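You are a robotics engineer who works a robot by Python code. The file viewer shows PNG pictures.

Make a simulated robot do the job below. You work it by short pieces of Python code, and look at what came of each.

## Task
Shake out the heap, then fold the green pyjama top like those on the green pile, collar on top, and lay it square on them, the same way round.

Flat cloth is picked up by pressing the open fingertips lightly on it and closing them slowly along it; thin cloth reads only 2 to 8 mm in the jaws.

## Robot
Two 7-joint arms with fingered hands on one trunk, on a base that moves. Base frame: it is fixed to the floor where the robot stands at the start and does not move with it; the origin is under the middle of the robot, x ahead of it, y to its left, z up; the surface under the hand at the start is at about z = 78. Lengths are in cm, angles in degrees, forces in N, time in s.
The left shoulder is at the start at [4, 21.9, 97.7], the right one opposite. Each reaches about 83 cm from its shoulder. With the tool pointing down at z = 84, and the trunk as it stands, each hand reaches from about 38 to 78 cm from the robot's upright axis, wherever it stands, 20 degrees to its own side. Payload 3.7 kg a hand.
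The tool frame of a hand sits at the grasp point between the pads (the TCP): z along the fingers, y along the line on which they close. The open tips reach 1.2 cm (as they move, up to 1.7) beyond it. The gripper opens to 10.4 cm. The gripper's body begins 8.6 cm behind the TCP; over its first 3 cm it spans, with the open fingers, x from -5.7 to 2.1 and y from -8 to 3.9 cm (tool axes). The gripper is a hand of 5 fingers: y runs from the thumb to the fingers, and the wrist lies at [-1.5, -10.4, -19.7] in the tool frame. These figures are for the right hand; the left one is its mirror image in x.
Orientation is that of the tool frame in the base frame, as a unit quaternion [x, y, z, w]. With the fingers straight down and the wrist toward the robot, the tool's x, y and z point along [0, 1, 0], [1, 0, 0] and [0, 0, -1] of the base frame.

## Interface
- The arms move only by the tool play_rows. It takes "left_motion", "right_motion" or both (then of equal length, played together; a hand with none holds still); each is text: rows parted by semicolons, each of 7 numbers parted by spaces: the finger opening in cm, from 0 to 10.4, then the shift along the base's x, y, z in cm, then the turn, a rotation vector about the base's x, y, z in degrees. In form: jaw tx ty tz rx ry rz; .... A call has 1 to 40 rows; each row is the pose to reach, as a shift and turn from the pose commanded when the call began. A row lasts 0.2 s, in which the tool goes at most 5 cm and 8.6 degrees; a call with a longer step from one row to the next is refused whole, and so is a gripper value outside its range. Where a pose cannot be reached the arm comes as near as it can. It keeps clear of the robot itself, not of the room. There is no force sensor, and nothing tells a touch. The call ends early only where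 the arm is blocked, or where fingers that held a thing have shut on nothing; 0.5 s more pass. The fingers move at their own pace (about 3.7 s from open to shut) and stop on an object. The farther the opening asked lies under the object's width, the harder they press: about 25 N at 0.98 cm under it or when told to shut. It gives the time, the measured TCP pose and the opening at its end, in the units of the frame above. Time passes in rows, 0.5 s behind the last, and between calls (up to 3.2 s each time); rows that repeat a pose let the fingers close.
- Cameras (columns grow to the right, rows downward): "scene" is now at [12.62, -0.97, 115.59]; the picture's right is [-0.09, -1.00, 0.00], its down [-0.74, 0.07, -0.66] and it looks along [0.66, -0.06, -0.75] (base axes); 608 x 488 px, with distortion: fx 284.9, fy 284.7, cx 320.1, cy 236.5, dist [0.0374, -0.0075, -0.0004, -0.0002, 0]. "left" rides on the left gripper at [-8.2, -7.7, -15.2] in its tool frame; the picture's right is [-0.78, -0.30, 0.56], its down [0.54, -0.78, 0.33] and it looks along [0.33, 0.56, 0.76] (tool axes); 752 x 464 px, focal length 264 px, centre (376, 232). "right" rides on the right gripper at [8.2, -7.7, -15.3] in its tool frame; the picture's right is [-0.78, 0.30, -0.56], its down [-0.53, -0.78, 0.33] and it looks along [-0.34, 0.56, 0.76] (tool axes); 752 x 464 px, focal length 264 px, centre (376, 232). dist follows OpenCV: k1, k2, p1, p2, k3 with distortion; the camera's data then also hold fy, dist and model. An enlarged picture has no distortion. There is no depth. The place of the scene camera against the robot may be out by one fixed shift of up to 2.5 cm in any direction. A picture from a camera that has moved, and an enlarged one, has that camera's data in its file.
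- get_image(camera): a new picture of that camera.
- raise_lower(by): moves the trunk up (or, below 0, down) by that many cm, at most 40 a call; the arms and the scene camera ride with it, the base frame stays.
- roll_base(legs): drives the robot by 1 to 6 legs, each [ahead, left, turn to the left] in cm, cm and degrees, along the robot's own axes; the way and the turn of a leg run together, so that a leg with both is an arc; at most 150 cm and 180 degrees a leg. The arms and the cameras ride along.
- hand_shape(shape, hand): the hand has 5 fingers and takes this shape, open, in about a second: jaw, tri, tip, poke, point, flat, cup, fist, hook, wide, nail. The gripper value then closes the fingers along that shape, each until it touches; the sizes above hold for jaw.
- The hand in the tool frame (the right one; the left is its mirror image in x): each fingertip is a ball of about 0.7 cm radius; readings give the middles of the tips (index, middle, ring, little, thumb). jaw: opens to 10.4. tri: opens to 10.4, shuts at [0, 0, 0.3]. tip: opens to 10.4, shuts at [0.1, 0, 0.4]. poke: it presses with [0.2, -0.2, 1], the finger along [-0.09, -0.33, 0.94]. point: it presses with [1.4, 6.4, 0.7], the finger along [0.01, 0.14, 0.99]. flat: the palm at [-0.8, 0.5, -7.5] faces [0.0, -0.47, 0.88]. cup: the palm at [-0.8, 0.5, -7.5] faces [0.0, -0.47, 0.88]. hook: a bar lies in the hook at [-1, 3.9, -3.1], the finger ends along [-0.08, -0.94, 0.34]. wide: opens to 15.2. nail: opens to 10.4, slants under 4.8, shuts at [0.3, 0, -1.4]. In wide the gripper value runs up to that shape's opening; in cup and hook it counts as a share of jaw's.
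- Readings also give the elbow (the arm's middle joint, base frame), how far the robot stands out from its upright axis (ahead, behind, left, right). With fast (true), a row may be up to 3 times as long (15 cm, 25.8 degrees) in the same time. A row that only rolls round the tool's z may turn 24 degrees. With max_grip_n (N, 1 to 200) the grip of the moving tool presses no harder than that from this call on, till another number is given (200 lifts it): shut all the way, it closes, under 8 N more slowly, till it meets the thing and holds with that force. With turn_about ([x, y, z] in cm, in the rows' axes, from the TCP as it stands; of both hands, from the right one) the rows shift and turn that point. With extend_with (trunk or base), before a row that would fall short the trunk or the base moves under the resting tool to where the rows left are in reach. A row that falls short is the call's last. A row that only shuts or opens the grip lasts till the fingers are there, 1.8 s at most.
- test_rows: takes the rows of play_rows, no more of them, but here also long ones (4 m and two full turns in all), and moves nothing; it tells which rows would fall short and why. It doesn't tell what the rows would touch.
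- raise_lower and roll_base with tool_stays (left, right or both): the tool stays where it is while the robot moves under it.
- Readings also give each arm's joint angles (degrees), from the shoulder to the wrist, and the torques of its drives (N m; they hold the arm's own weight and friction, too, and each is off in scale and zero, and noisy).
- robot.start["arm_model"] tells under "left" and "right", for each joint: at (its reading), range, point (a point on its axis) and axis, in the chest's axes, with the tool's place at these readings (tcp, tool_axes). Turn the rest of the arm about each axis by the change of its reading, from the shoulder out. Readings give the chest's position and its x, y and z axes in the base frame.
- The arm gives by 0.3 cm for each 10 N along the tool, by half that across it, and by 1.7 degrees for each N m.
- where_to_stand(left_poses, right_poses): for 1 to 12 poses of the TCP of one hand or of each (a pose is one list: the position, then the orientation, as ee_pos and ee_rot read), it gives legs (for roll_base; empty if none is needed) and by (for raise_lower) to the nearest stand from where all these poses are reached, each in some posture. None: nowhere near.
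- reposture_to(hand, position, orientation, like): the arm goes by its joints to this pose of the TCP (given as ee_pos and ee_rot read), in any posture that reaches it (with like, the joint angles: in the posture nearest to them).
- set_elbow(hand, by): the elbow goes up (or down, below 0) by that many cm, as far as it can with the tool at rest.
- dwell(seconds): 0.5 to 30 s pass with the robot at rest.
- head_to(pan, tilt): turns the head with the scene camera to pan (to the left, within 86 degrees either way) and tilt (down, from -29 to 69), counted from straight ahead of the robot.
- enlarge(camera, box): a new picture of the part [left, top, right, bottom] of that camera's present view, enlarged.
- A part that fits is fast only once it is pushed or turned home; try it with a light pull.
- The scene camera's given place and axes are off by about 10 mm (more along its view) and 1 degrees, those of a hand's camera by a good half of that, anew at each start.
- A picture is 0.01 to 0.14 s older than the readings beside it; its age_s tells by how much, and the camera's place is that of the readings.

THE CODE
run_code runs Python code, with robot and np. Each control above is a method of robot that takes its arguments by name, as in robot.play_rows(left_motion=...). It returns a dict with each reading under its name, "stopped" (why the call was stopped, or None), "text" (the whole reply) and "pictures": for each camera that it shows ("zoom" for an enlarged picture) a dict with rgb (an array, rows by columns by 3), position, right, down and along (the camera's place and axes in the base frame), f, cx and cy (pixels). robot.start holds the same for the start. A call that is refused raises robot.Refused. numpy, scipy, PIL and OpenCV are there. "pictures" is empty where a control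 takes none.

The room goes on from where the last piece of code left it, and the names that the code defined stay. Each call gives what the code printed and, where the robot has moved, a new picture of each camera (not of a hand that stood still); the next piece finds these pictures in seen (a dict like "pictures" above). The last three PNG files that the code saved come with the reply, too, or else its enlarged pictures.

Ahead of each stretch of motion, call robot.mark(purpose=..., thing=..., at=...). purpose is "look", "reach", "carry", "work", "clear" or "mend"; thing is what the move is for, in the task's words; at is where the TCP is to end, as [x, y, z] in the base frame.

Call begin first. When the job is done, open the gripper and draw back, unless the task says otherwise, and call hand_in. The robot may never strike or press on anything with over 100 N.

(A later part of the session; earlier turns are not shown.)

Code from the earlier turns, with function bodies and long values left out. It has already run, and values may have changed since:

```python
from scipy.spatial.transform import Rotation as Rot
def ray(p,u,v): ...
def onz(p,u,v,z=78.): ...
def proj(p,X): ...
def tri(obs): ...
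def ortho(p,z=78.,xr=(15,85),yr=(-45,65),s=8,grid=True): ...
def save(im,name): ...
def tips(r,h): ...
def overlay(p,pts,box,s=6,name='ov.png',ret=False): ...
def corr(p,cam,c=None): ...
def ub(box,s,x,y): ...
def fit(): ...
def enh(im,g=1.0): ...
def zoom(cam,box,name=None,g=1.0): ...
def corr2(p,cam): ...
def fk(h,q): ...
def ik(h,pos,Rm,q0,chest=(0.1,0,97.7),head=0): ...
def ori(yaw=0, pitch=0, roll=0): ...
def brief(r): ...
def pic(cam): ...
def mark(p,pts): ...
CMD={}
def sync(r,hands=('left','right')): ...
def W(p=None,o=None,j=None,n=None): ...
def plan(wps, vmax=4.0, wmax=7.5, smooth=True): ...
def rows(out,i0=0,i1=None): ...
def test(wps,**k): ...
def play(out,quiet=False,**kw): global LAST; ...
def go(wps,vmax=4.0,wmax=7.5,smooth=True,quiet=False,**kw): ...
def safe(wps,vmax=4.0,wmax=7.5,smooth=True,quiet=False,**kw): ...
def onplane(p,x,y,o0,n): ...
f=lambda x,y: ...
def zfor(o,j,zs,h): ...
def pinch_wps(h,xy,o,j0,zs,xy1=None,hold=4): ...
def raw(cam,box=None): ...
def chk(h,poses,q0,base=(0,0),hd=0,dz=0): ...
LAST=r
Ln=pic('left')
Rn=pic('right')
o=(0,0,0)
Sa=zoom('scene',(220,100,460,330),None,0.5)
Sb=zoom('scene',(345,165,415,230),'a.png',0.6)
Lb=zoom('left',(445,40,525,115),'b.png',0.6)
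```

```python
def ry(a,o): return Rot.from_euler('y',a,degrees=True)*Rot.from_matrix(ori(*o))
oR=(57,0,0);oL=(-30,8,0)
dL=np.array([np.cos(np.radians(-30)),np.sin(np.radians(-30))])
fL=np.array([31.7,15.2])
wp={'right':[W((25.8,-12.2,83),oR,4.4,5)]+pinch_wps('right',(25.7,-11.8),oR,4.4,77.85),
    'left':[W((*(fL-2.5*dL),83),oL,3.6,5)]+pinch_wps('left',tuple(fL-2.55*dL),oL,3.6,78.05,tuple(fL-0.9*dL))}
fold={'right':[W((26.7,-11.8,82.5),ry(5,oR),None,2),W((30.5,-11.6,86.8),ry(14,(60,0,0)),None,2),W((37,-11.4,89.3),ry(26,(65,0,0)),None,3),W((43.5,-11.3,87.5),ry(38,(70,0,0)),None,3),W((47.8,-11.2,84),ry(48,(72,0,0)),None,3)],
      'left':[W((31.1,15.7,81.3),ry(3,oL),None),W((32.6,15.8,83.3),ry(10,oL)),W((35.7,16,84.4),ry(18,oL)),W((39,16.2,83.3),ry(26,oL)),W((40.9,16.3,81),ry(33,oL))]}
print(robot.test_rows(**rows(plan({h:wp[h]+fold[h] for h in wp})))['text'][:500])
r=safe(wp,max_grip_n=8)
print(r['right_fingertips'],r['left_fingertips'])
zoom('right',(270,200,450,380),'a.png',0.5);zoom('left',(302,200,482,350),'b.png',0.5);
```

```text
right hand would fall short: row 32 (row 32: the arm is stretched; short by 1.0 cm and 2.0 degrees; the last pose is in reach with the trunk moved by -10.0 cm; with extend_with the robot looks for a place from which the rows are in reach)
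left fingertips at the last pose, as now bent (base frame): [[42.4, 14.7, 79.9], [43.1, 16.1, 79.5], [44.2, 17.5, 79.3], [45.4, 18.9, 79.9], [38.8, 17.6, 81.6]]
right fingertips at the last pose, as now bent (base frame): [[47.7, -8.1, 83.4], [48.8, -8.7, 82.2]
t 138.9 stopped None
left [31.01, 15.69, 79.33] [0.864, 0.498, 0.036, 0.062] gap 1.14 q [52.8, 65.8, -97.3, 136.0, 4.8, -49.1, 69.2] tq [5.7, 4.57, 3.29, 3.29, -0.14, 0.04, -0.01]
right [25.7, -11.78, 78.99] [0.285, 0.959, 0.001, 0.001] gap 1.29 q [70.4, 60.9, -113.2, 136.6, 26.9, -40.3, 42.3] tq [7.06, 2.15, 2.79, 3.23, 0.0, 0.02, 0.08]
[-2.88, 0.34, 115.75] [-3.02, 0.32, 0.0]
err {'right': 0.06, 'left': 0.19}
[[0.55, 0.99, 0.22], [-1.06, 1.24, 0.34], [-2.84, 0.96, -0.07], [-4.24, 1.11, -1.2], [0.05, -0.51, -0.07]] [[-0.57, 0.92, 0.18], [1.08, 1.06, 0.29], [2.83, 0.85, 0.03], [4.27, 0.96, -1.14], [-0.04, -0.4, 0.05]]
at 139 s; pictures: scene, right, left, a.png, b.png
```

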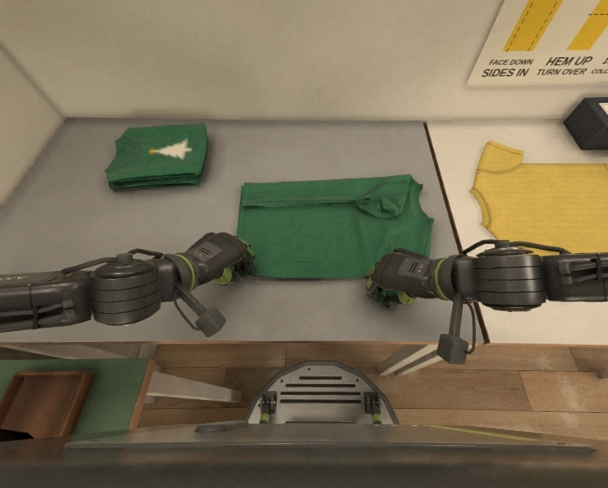

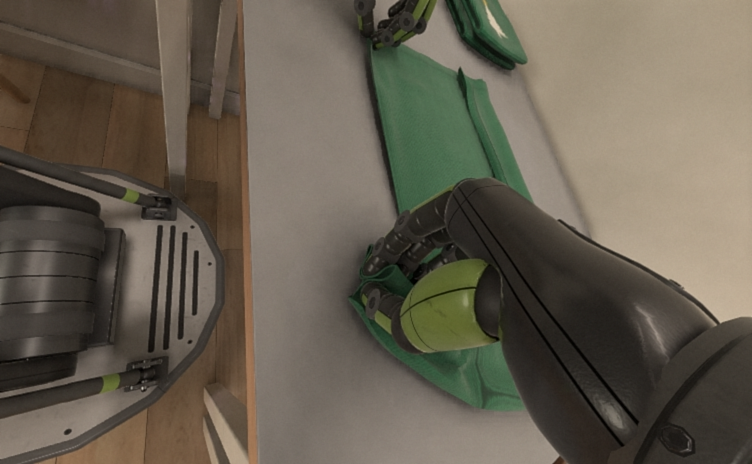

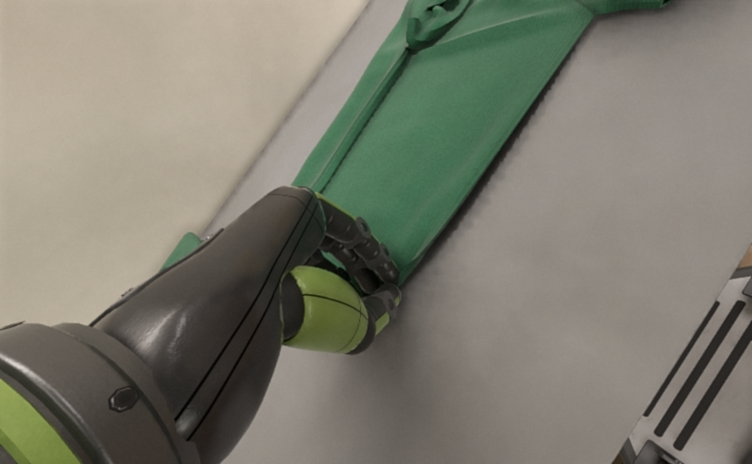

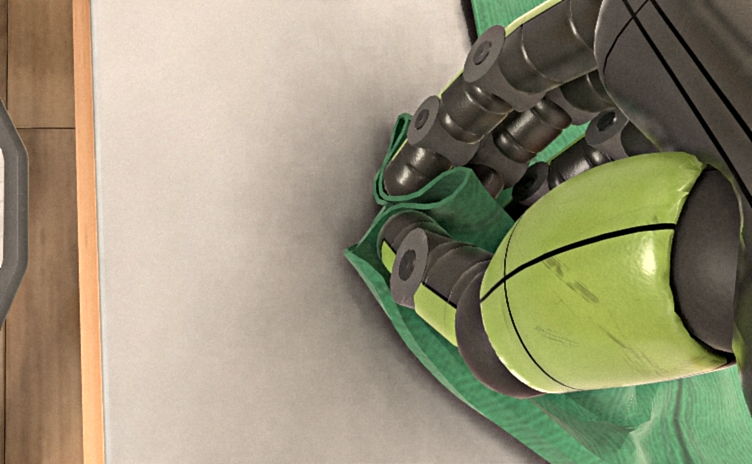

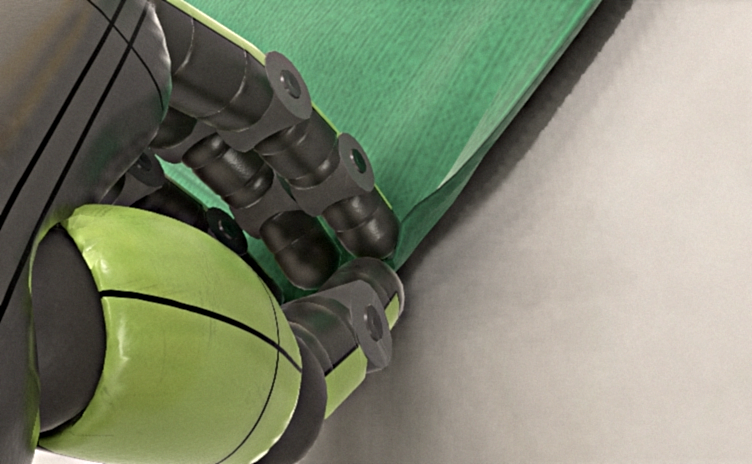

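```python
robot.mark(purpose='work',thing='green pyjama top (fold the near side in)',at=[47.6,-11.2,83.3])
r=safe({h:fold[h][:3] for h in fold})
Sa=zoom('scene',(220,130,460,330),'a.png',0.5)
```

```text
!! t: 140.9
left_ee_pos: [34.76, 16.08, 84.2]
left_ee_rot: [0.861, 0.501, -0.085, -0.008]
left_finger_gap: 0.0
left_shape: jaw
left_fingertips: [[-0.68, 0.57, 0.29], [1.08, 0.3, 0.35], [2.76, 0.32, -0.01], [4.21, 0.57, -1.19], [0.02, -0.45, 0.16]]
left_joint angles: [72.7, 62.8, -95.2, 127.8, 53.8, -50.5, 47.9]
left_joint torques: [9.35, 2.28, 6.15, 2.35, -0.37, 0.75, 0.08]
left_elbow: [16.6, 49.6, 110.88]
right_ee_pos: [35.18, -11.43, 88.96]
right_ee_rot: [0.225, 0.954, -0.048, -0.19]
right_finger_gap: 0.53
right_shape: jaw
right_fingertips: [[0.63, 0.92, 0.44], [-1.07, 0.89, 0.39], [-2.87, 0.52, 0.01], [-4.28, 0.68, -1.26], [0.1, -0.5, 0.15]]
right_joint angles: [93.8, 49.2, -108.8, 107.9, 112.7, -50.2, -10.4]
right_joint torques: [13.04, 0.34, 5.9, 1.01, 0.33, 0.52, 0.04]
right_elbow: [23.2, -44.29, 116.7]
left joints allow a turn about the tool's z of: [210.0, -120.0]
right joints allow a turn about the tool's z of: [190.0, -160.0]
trunk travel left (down, up): [-39.6, 7.6]
robot x, y, heading: [-3.02, 0.32, 0.0]
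stands out: [48.0, 35.0, 56.0, 52.0]
chest position: [-2.77, 0.41, 115.84]
chest axes: [[1.0, -0.0001, -0.0014], [0.0001, 1.0, -0.0002], [0.0014, 0.0002, 1.0]]
head pan, tilt: [0.0, 57.9]
stopped in row 7 (left hand): the held thing left the tool; the commanded pose is now the measured one
at 141 s; pictures: scene, right, left, a.png
```

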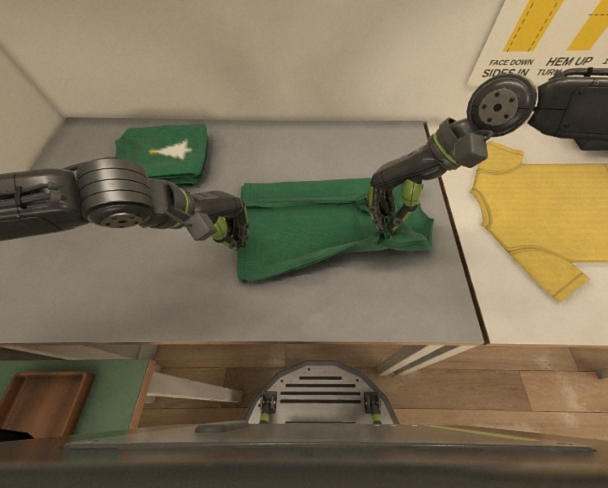

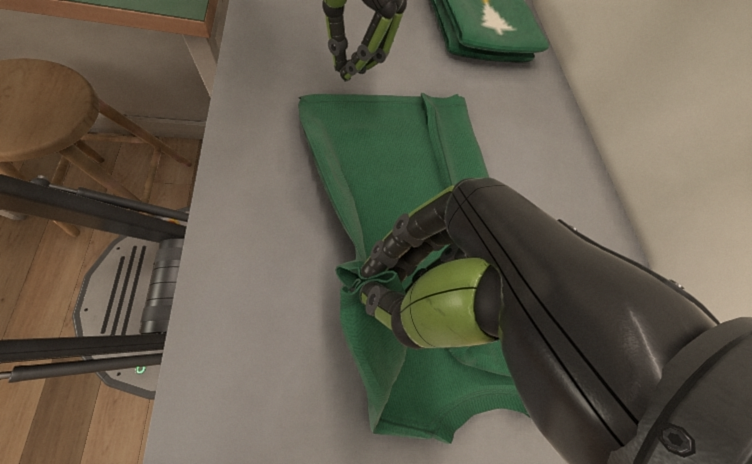

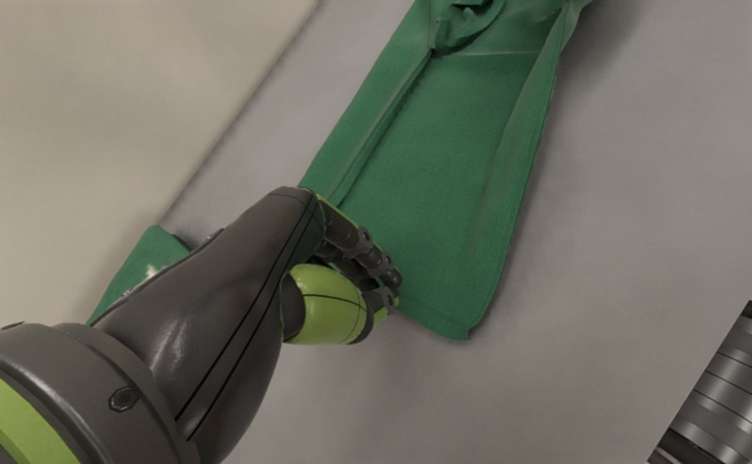

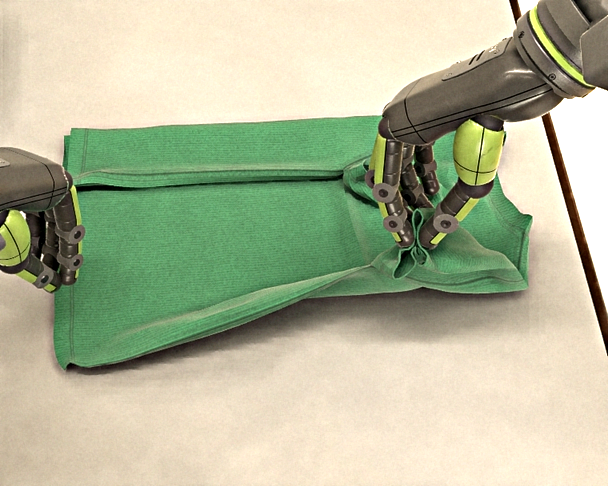

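```python
Sb=zoom('scene',(225,230,325,300),'a.png',0.6);Lb=zoom('left',(400,170,560,360),'b.png',0.6);Ln=pic('left');Sn=pic('scene')
save(enh(np.hstack([ortho(Lb,z=79,xr=(24,42),yr=(2,22),s=26),ortho(Sb,z=79,xr=(24,42),yr=(2,22),s=26)]),0.4),'c.png')
```

```text
at 141 s; pictures: a.png, b.png, c.png
```

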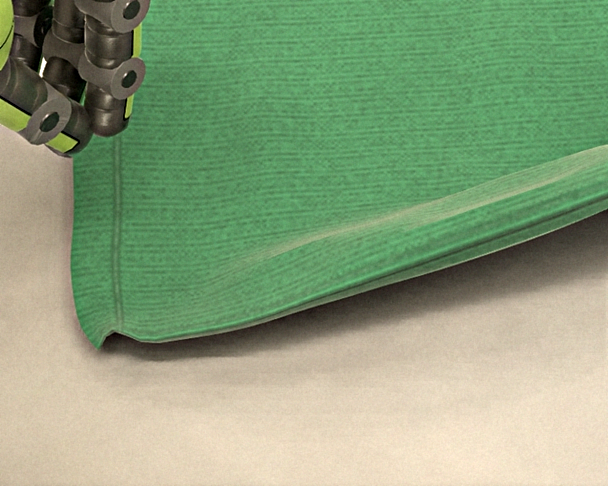

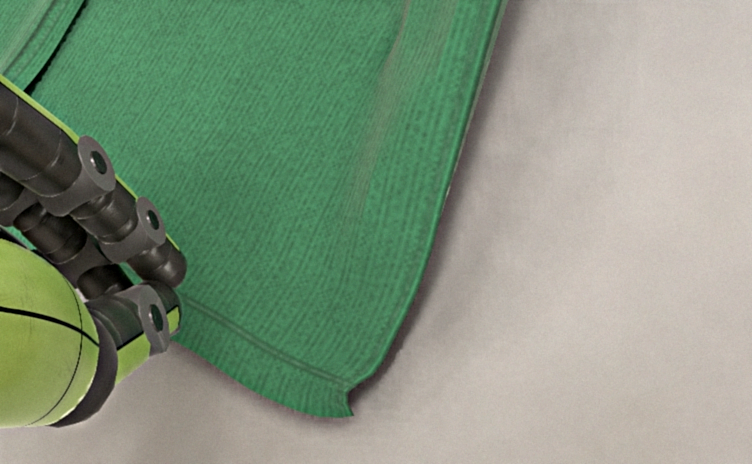

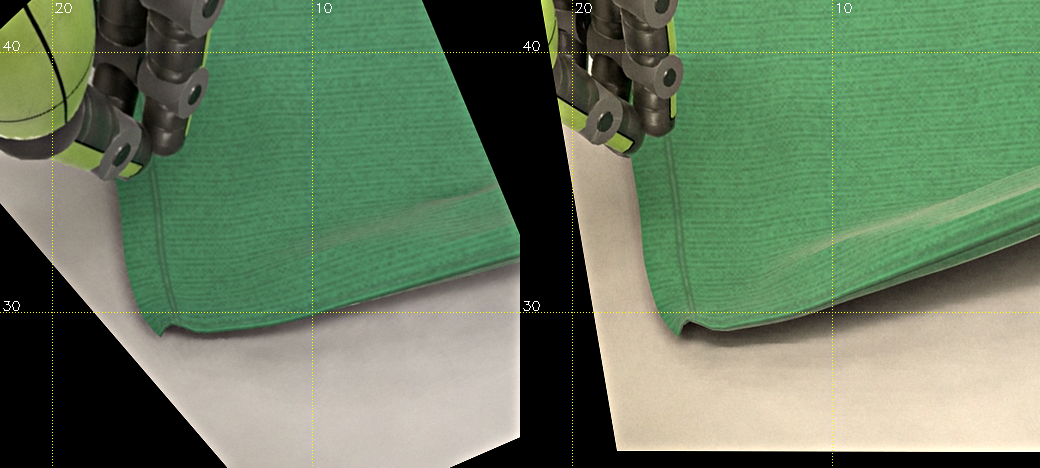

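```python
robot.mark(purpose='mend',thing='green pyjama top (near hem corner slipped; take it again)',at=[32.2,13.3,79.3])
CMD['left']['j']=0
oL=(-22,10,0);dL=np.array([np.cos(np.radians(-22)),np.sin(np.radians(-22))]);fL=np.array([33.1,12.9])
r=safe({'left':[W((*(fL-3.2*dL),83),oL,4.8,9)]+pinch_wps('left',tuple(fL-3.15*dL),oL,4.8,78.05,tuple(fL-0.9*dL))},max_grip_n=8)
print(r['left_fingertips']);zoom('left',(302,200,482,350),'a.png',0.5)
robot.mark(purpose='work',thing='green pyjama top (fold the near side in)',at=[47.6,-11.2,83.3])
r=safe({'left':[W((32.4,13.6,81),ry(3,oL),None,2),W((34.2,14.2,83.2),ry(13,oL),None,3)]})
print(r['left_fingertips']);zoom('left',(302,150,562,370),'b.png',0.5);
```

```text
t 146.6 stopped None
left [32.36, 13.15, 79.33] [0.826, 0.557, 0.047, 0.074] gap 1.41 q [51.5, 57.4, -97.0, 135.4, -0.4, -61.6, 78.7] tq [6.63, 3.65, 3.72, 3.9, -0.39, 0.04, 0.02]
right [35.22, -11.44, 88.94] [0.226, 0.954, -0.047, -0.19] gap 0.53 q [93.8, 49.1, -108.8, 107.8, 112.6, -50.2, -10.4] tq [13.03, 0.62, 6.11, 1.05, 0.43, 0.49, 0.04]
[-2.78, 0.38, 115.86] [-3.02, 0.32, 0.0]
err {'left': 0.17}
[[-0.54, 1.16, 0.37], [1.08, 1.33, 0.33], [2.78, 1.05, 0.03], [4.37, 1.18, -1.27], [-0.12, -0.64, 0.05]]
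t 148.1 stopped None
left [34.22, 14.14, 83.21] [0.827, 0.561, -0.046, 0.009] gap 1.14 q [66.9, 58.5, -94.3, 132.7, 34.5, -59.4, 67.2] tq [9.42, 2.13, 6.14, 2.78, -0.63, 0.41, 0.04]
right [35.23, -11.43, 88.93] [0.226, 0.954, -0.049, -0.19] gap 0.53 q [93.8, 49.2, -108.9, 107.9, 112.6, -50.1, -10.3] tq [12.81, 0.43, 5.96, 1.55, 0.38, 0.5, 0.08]
[-2.73, 0.36, 115.91] [-3.02, 0.32, 0.0]
err {'left': 0.06}
[[-0.53, 1.04, 0.34], [1.09, 1.02, 0.36], [2.73, 0.78, -0.01], [4.2, 0.79, -1.11], [-0.11, -0.46, -0.02]]
at 148 s; pictures: scene, left, a.png, b.png
```

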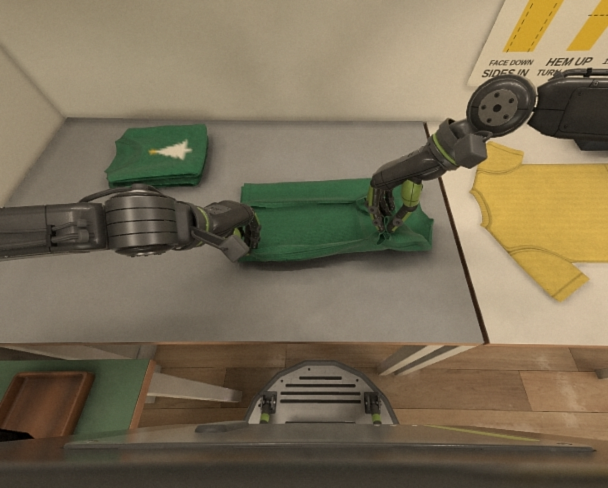

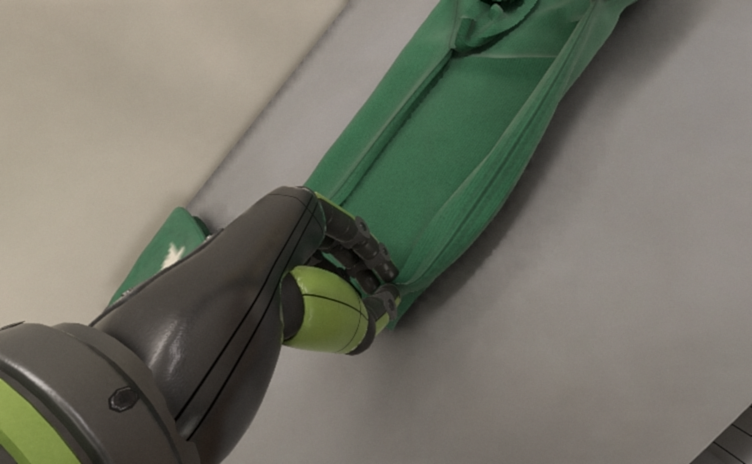

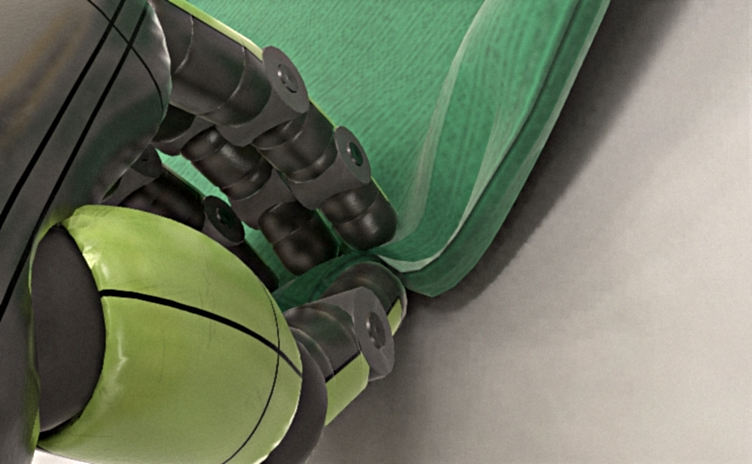

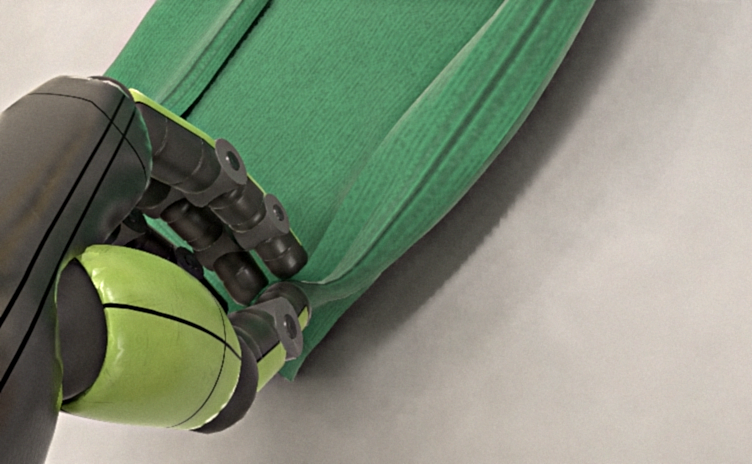

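```python
wp={'right':[W((39.5,-11.6,89.2),ry(30,(66,0,0)),None,3),W((44.5,-11.7,87),ry(36,(69,0,0)),None,3),W((47.6,-11.7,83.8),ry(40,(70,0,0)),None,3)],
    'left':[W((36.6,14.5,83.7),ry(20,oL)),W((39.2,14.8,82.7),ry(28,oL)),W((40.6,15,80.9),ry(35,oL))]}
r=safe(wp)
Sa=zoom('scene',(220,100,460,330),None,0.5)
save(enh(ortho(Sa,z=80,xr=(26,64),yr=(-28,24),s=15),0.5),'a.png')
```

```text
t 151.3 stopped None
left [40.57, 14.92, 80.87] [0.802, 0.554, -0.202, -0.097] gap 1.1 q [73.1, 47.2, -92.7, 101.9, 76.1, -58.9, 39.7] tq [13.45, 2.03, 7.07, 1.98, -0.02, 0.48, 0.04]
right [47.64, -11.63, 83.81] [0.166, 0.925, -0.06, -0.337] gap 0.53 q [77.8, 17.3, -99.8, 35.6, 134.6, -85.6, -46.5] tq [17.83, 1.36, 3.85, 0.97, 0.71, -0.15, 0.01]
[-2.6, 0.42, 115.87] [-3.02, 0.32, 0.0]
err {'right': 0.08, 'left': 0.09}
at 151 s; pictures: scene, right, left, a.png
```

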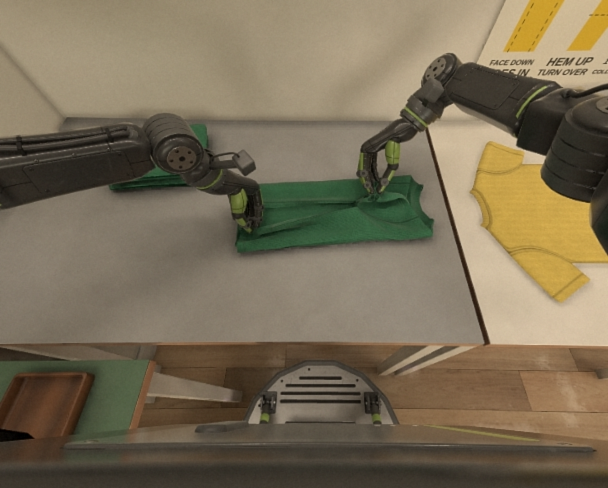

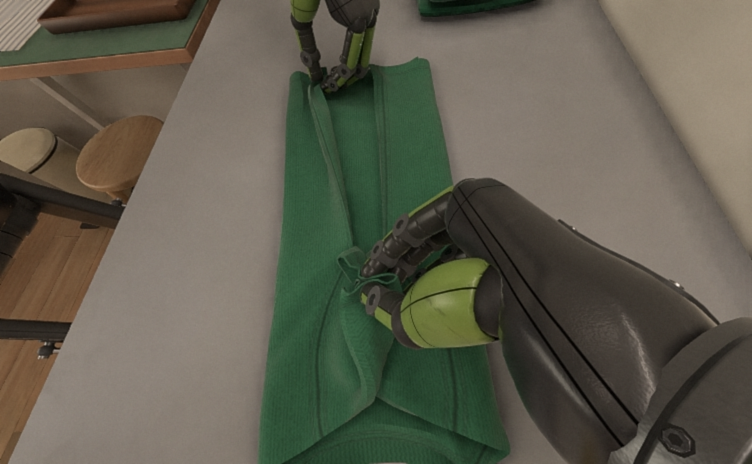

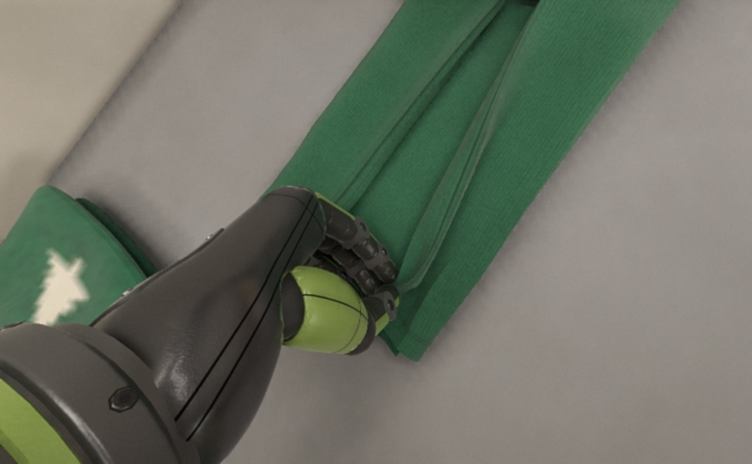

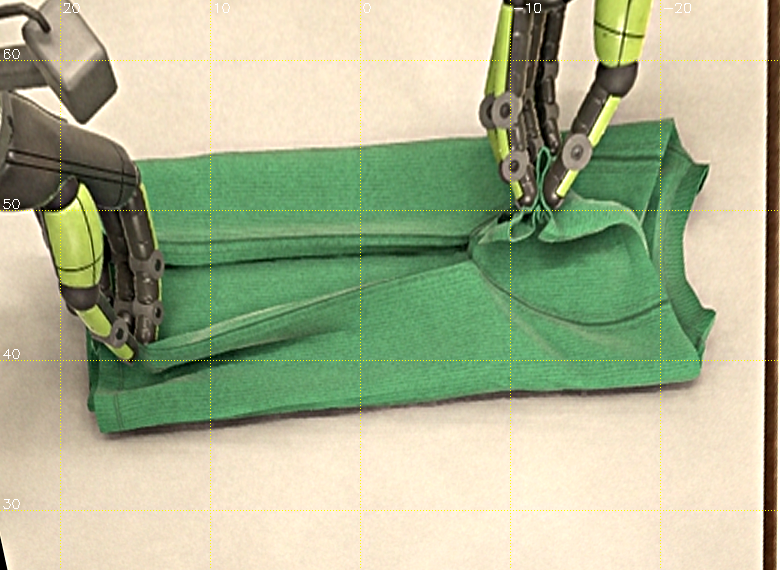

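```python
r=safe({'right':[W((48.2,-11.7,83.4),ry(38,(70,0,0)),1.4,2),W((48.6,-11.7,83.4),ry(36,(70,0,0)),3.2,4),W((50,-13,87.5),ry(22,(65,0,0)),3.8,3),W((50,-26,92),(55,0,0),4.5,5)],
        'left':[W((41.5,15,80.8),None,1.4),W((42.3,15,81.4),ry(32,oL),2.8),W((43.5,16,85.5),ry(22,oL),3.6),W((42,24,92),(-45,0,0),4.5)]})
Sa=zoom('scene',(220,130,460,300),'b.png',0.5)
save(enh(ortho(Sa,z=80,xr=(26,64),yr=(-28,24),s=15),0.5),'a.png')
```

```text
t 154.7 stopped None
left [42.05, 23.92, 91.94] [0.924, 0.383, -0.002, 0.0] gap 4.48 q [81.5, 70.5, -87.9, 115.0, 85.3, -48.9, -0.5] tq [9.96, 1.22, 7.38, 0.88, 0.0, 0.96, 0.01]
right [50.03, -25.95, 92.05] [0.299, 0.954, 0.001, -0.002] gap 4.52 q [95.0, 59.1, -104.6, 88.9, 113.8, -47.6, -35.7] tq [13.22, -0.5, 6.13, 0.05, 0.39, 0.53, 0.04]
[-2.72, 0.37, 115.85] [-3.02, 0.32, 0.0]
err {'right': 0.08, 'left': 0.11}
at 155 s; pictures: scene, right, left, b.png, a.png
```

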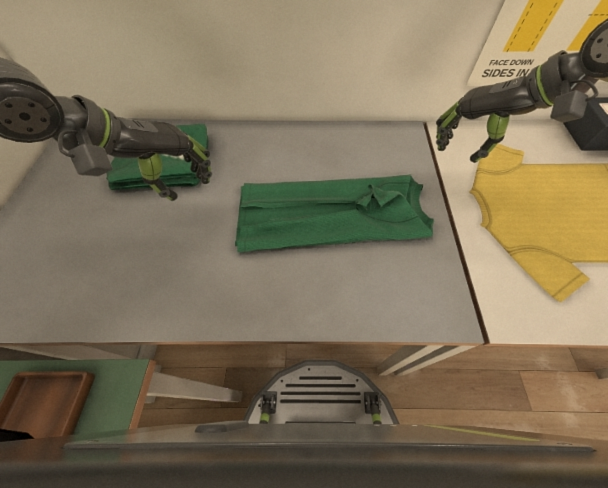

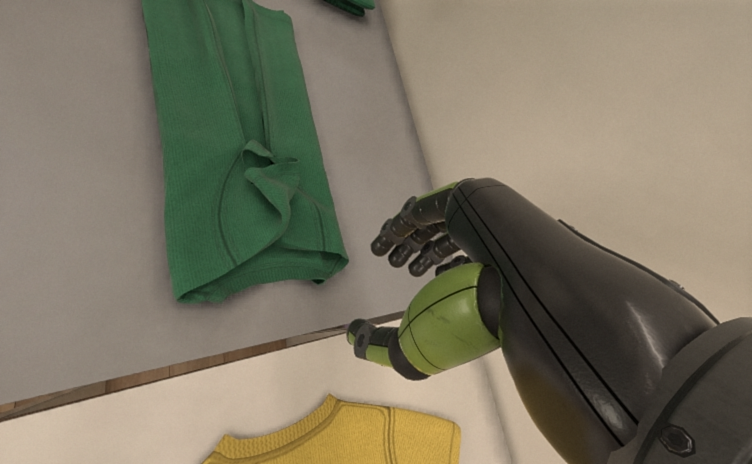

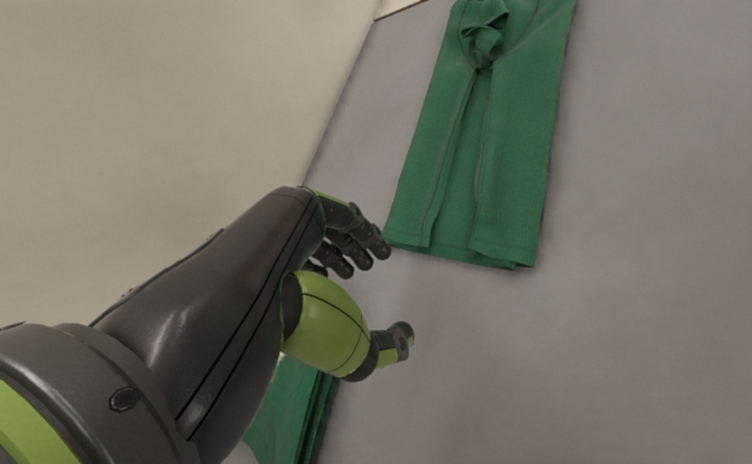

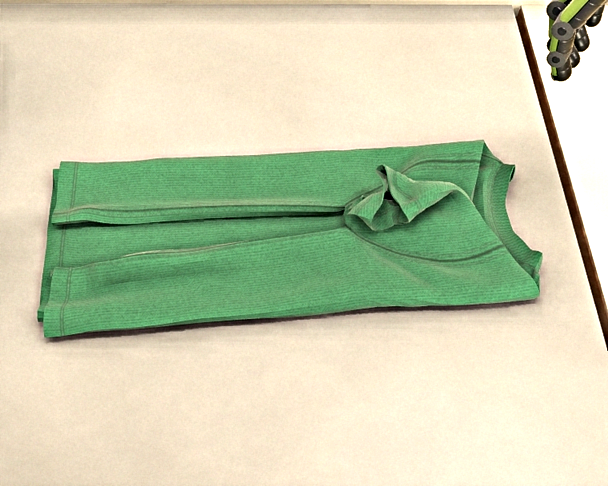

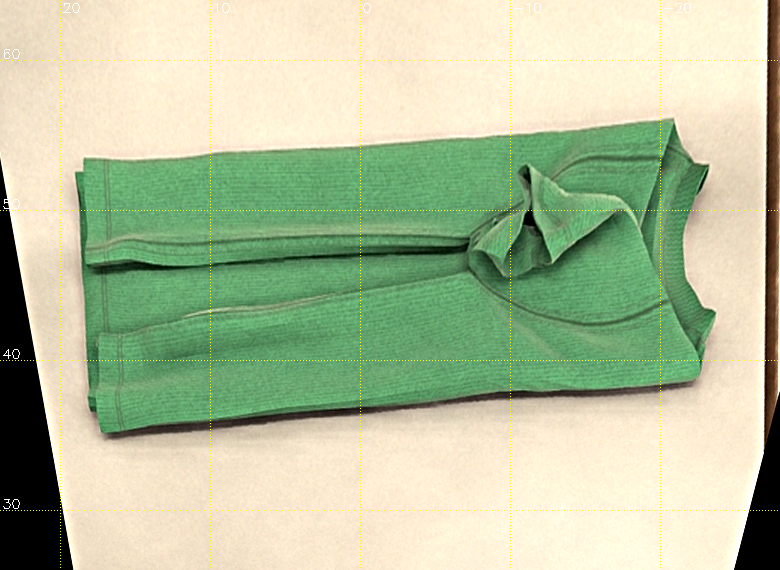

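```python
brief(LAST); print({h:(CMD[h]['p'],CMD[h]['j']) for h in CMD})
Sb=zoom('scene',(345,165,440,245),'a.png',0.6);Rb=zoom('right',(150,120,370,320),'b.png',0.6);Lb=zoom('left',(430,0,560,90),'c.png',0.6)
```

```text
t 154.7 stopped None
left [42.05, 23.92, 91.94] [0.924, 0.383, -0.002, 0.0] gap 4.48 q [81.5, 70.5, -87.9, 115.0, 85.3, -48.9, -0.5] tq [9.96, 1.22, 7.38, 0.88, 0.0, 0.96, 0.01]
right [50.03, -25.95, 92.05] [0.299, 0.954, 0.001, -0.002] gap 4.52 q [95.0, 59.1, -104.6, 88.9, 113.8, -47.6, -35.7] tq [13.22, -0.5, 6.13, 0.05, 0.39, 0.53, 0.04]
[-2.72, 0.37, 115.85] [-3.02, 0.32, 0.0]
{'left': (array([42., 24., 92.]), 4.5), 'right': (array([ 50., -26.,  92.]), 4.5)}
at 155 s; pictures: a.png, b.png, c.png
```

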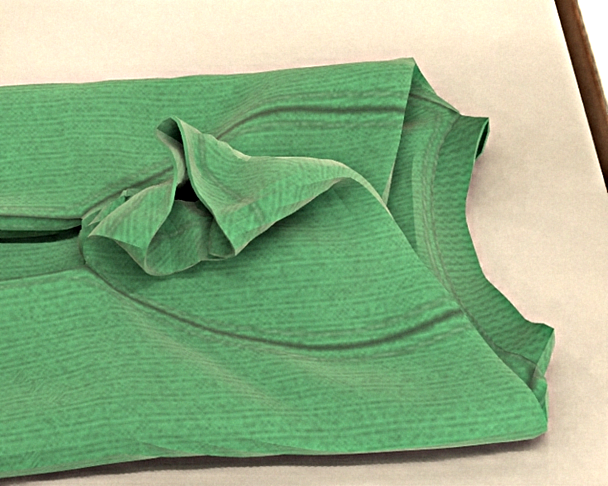

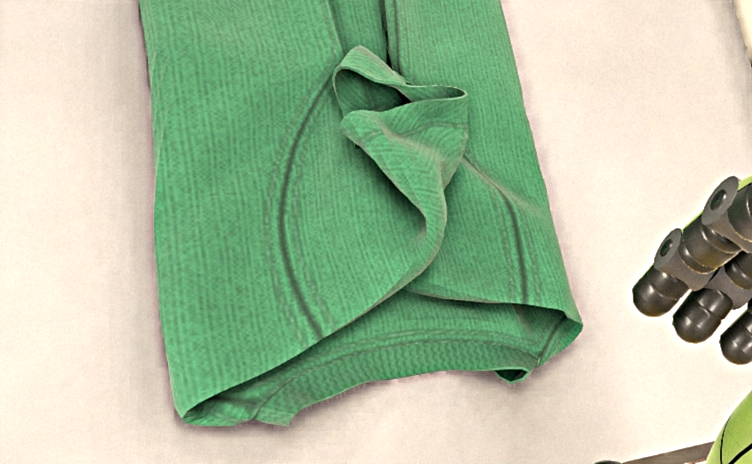

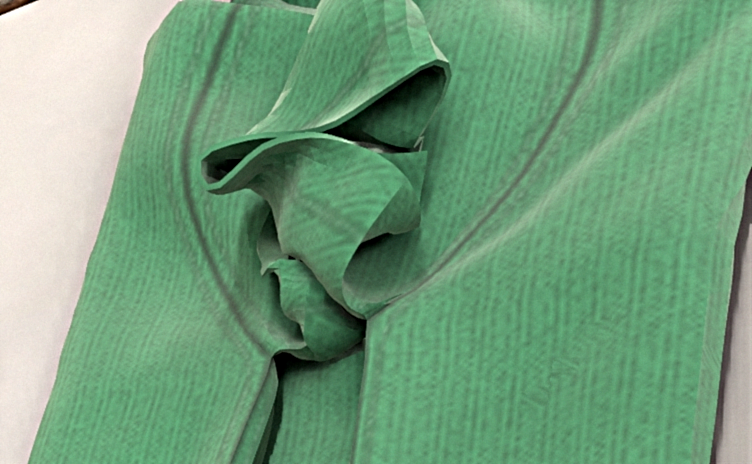

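```python
for n_,ob in [('pleat',[(Sb,172,120),(Rb,465,95),(Lb,205,175)]),('topc',[(Sb,236,255),(Rb,342,122),(Lb,448,65)]),('low',[(Sb,148,272),(Lb,422,232)]),('armpit',[(Sb,82,268),(Lb,367,318)]),
              ('farcrease',[(Sb,413,58),(Rb,580,322)]),('nearcrease',[(Sb,546,432),(Rb,182,420)]),('neckN',[(Sb,553,329),(Rb,288,425)]),('neckF',[(Sb,487,119),(Rb,512,380)]),('edge',[(Sb,350,177),(Rb,437,235)])]:
    print(n_,tri(ob))
Sn=pic('scene');Ln=pic('left');Rn=pic('right')
Sh=zoom('scene',(225,170,305,265),'a.png',0.6);Lh=zoom('left',(375,180,565,290),'b.png',0.6)
```

```text
pleat (array([ 50.  , -10.56,  82.88]), [0.31, 0.43, 0.14])
topc (array([ 44.61, -12.45,  82.24]), [0.27, 0.39, 0.24])
low (array([44.93, -9.35, 80.84]), [0.09, 0.09])
armpit (array([45.54, -7.11, 80.58]), [0.11, 0.11])
farcrease (array([ 56.08, -21.2 ,  79.46]), [0.41, 0.41])
nearcrease (array([ 39.24, -23.46,  78.78]), [0.48, 0.48])
neckN (array([ 42.59, -24.16,  79.96]), [0.7, 0.7])
neckF (array([ 51.98, -23.53,  79.98]), [0.88, 0.88])
edge (array([ 48.4 , -17.15,  81.42]), [0.45, 0.45])
at 155 s; pictures: a.png, b.png
```

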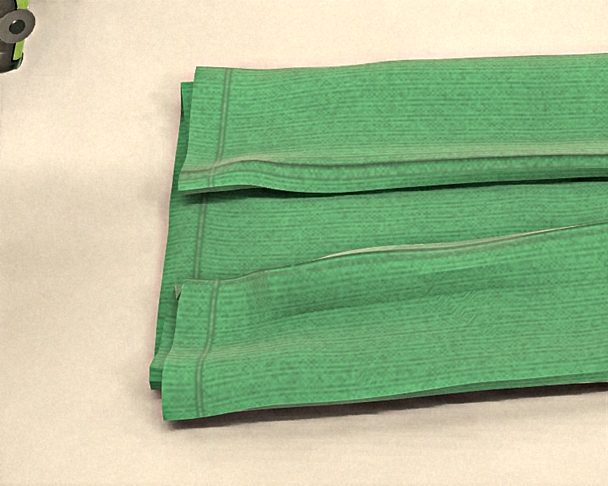

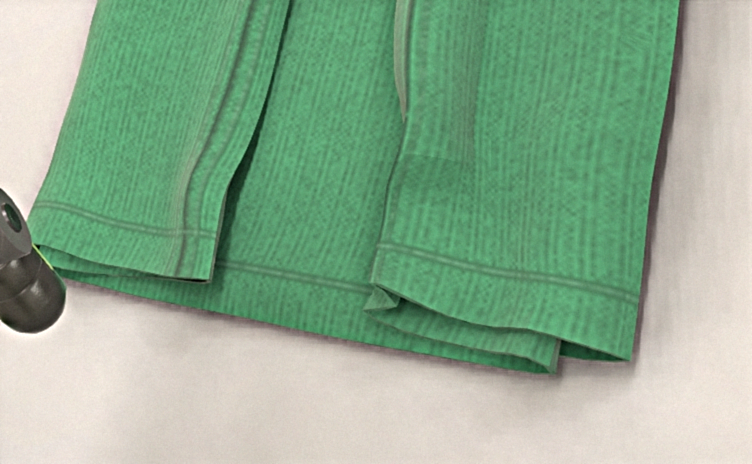

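```python
robot.mark(purpose='work',thing='green pyjama top (smooth the near sleeve)',at=[54,-11,82])
o=(70,0,0)
r=safe({'right':[W((41,-13.5,87.5),o,2.2,5),W((39.6,-11.1,82.3),o,None,3),W((46,-11.1,82.15),o,None,4),W((53.5,-11.2,82.0),o,None,5),W((55,-17,87),(76,0,0),3.4,3),W((53.6,-24,88),(80,0,0),4.6,3)]})
Sa=zoom('scene',(220,130,460,300),None,0.5)
save(enh(ortho(Sa,z=80,xr=(26,64),yr=(-28,24),s=15),0.5),'a.png')
Lb=zoom('left',(430,0,560,90),'c.png',0.6)
```

```text
t 159.8 stopped None
left [42.03, 23.91, 91.99] [0.924, 0.383, -0.001, 0.0] gap 4.48 q [81.6, 70.6, -87.8, 115.2, 85.3, -49.0, -0.4] tq [10.23, 1.0, 7.31, 0.56, -0.01, 0.86, 0.03]
right [53.56, -24.0, 88.04] [0.086, 0.996, 0.003, -0.001] gap 4.37 q [82.9, 44.0, -93.0, 62.7, 124.8, -65.2, -72.0] tq [15.66, 0.74, 5.48, 0.5, 0.63, 0.19, 0.1]
[-2.7, 0.35, 115.74] [-3.02, 0.32, 0.0]
err {'right': 0.06}
at 160 s; pictures: scene, right, a.png, c.png
```

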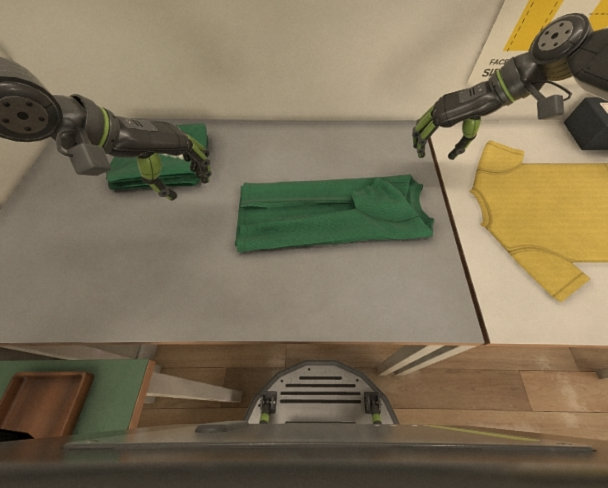

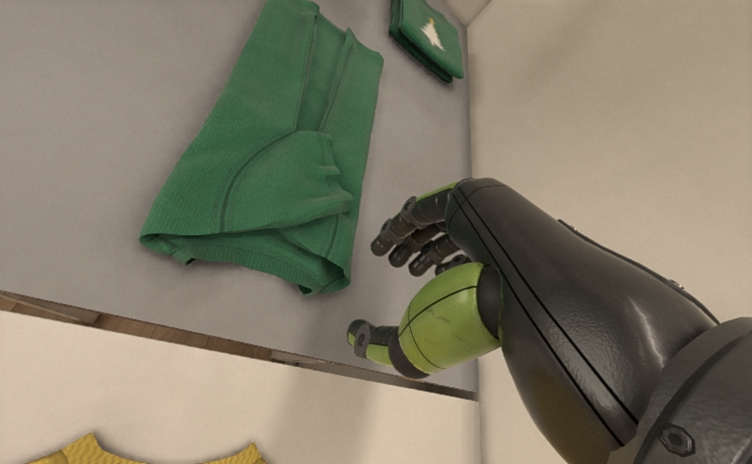

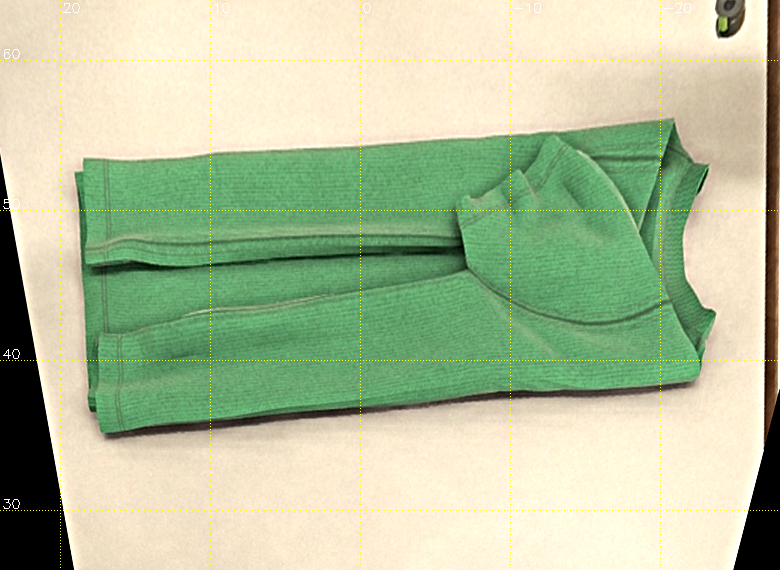

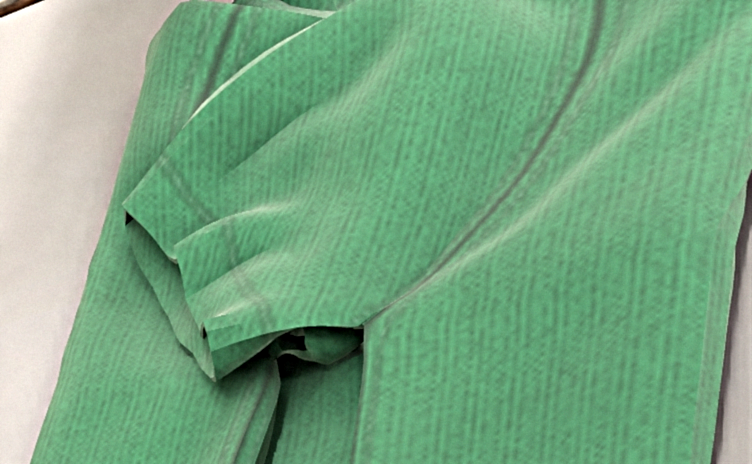

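```python
Ra=zoom('right',(120,170,390,320),None)
oL=(-80,0,0);oR=(80,0,0)
def arc(p0,p1,o0,o1):
    p0=np.array(p0,float);p1=np.array(p1,float);out=[]
    for f,z,n in [(0.02,81.5,2),(0.1,85.5,2),(0.26,90.3,3),(0.45,93.8,3),(0.62,93.2,3),(0.79,89,3),(0.93,85,3),(1.0,82.6,3)]:
        out.append(W((*(p0+(p1-p0)*f),z),tuple(np.array(o0)+(np.array(o1)-np.array(o0))*f),None,n))
    return out
pre={'left':[W((40.5,0,93),(-65,0,0),4,6),W((40.3,-20,86),oL,4,6)]}
full={'left':pre['left']+[W((40.3,-22,79.3),oL,4,3)]+arc((40.3,-21),(38.3,15.4),oL,(-80,30,0)),
      'right':[W(n=6),W(n=6),W((53.6,-20.5,79.1),oR,4,3)]+arc((53.6,-19.5),(51.7,15.4),oR,(75,-5,0))}
print(robot.test_rows(**rows(plan(full),0,40))['text'][:600])
robot.mark(purpose='reach',thing='green pyjama top (shoulder corners)',at=[40.3,-21,79.3])
r=safe(pre)
La=zoom('left',(380,220,680,464),None)
save(enh(np.hstack([ortho(La,z=79.3,xr=(34,60),yr=(-29,-11),s=26),ortho(Ra,z=79.3,xr=(34,60),yr=(-29,-11),s=26)]),0.5),'a.png')
```

```text
every row is in reach
left fingertips at the last pose, as now bent (base frame): [[38.2, 12.6, 83.7], [39.9, 12.8, 83.8], [41.5, 13.3, 84.1], [42.9, 14.0, 85.3], [38.0, 17.8, 80.9]]
right fingertips at the last pose, as now bent (base frame): [[51.9, 18.4, 81.9], [53.5, 18.0, 81.9], [55.2, 17.6, 82.3], [56.7, 17.6, 83.5], [50.9, 12.4, 82.6]]
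t 163.3 stopped None
left [40.3, -20.15, 85.98] [0.996, 0.088, -0.003, -0.001] gap 4.07 q [77.0, -2.8, -92.0, 74.6, 79.4, -48.3, -2.4] tq [15.52, -1.74, 7.11, 1.82, 0.01, 0.84, 0.09]
right [53.59, -24.11, 87.99] [0.087, 0.996, 0.002, -0.002] gap 4.37 q [82.9, 44.0, -93.1, 63.0, 124.6, -65.0, -71.7] tq [15.46, 1.49, 5.77, 0.76, 0.69, 0.22, 0.06]
[-2.6, 0.12, 115.86] [-3.02, 0.32, 0.0]
err {'left': 0.15}
at 163 s; pictures: scene, left, a.png
```

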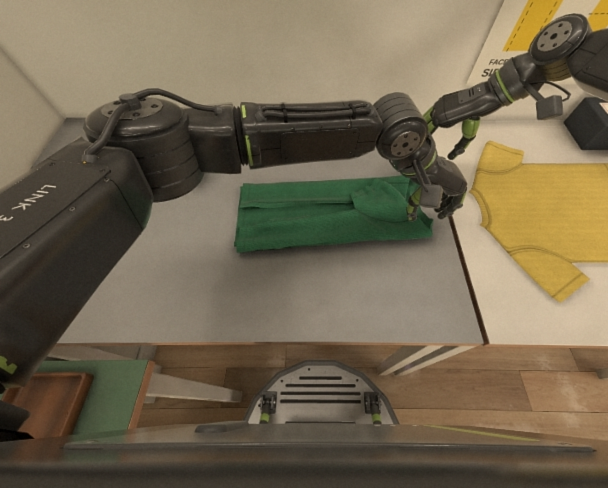

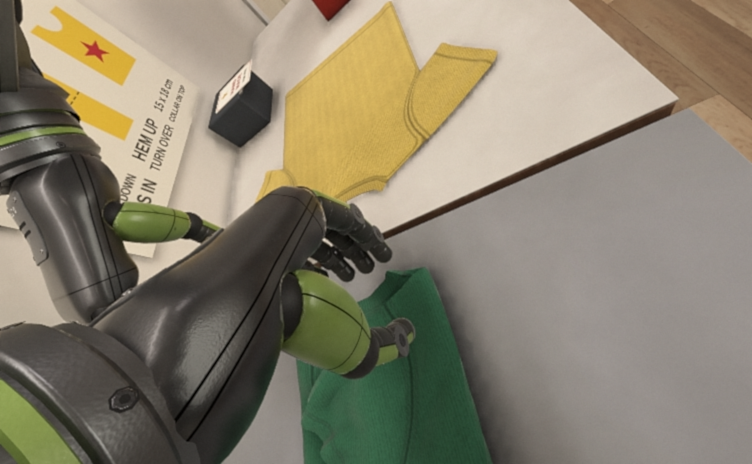

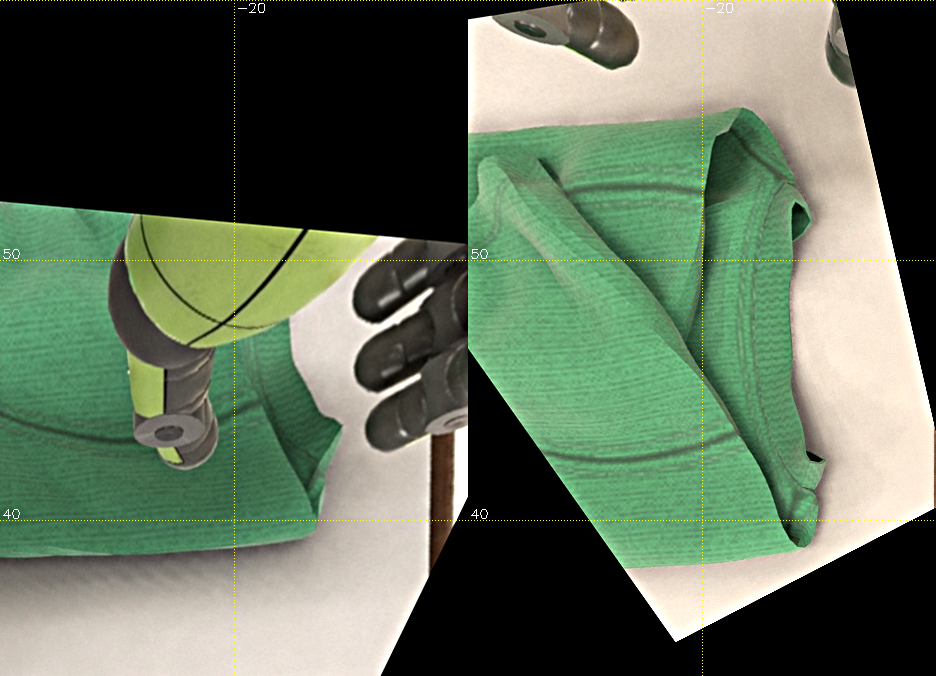

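```python
oL=(-86,-2,0);oR=(84,3,0)
wp={'left':[W((40.6,-22.6,83),oL,4.2,3)]+pinch_wps('left',(40.6,-22.7),oL,4.2,78.2,(40.5,-21.2)),
    'right':[W((53.3,-21.7,83.5),oR,4.6,3)]+pinch_wps('right',(53.3,-21.6),oR,4.6,77.9,(53.5,-20.0))}
r=safe(wp,max_grip_n=8)
print(r['right_fingertips'],r['left_fingertips'])
zoom('right',(240,190,450,370),'a.png',0.5);zoom('left',(302,200,502,370),'b.png',0.5);
```

```text
t 167.4 stopped None
left [40.6, -21.26, 79.63] [0.999, 0.035, -0.002, -0.018] gap 1.25 q [70.5, -9.1, -93.5, 60.3, 84.7, -46.8, -20.0] tq [12.48, -2.64, 4.52, 1.89, 0.13, 0.58, 0.04]
right [53.51, -19.99, 79.12] [0.054, 0.998, 0.028, 0.001] gap 1.67 q [72.2, 35.8, -91.2, 53.6, 127.4, -60.5, -82.9] tq [14.37, 1.98, 3.59, 1.08, 0.13, 0.12, 0.06]
[-2.73, 0.23, 115.77] [-3.02, 0.32, 0.0]
err {'left': 0.33, 'right': 0.21}
[[0.61, 1.19, 0.38], [-1.1, 1.49, 0.27], [-2.79, 1.22, 0.01], [-4.28, 1.42, -1.19], [0.0, -0.8, 0.14]] [[-0.6, 0.89, 0.19], [1.11, 0.93, 0.22], [2.78, 0.57, 0.05], [4.29, 0.87, -1.2], [0.01, -0.93, 0.08]]
at 168 s; pictures: scene, right, left, a.png, b.png
```

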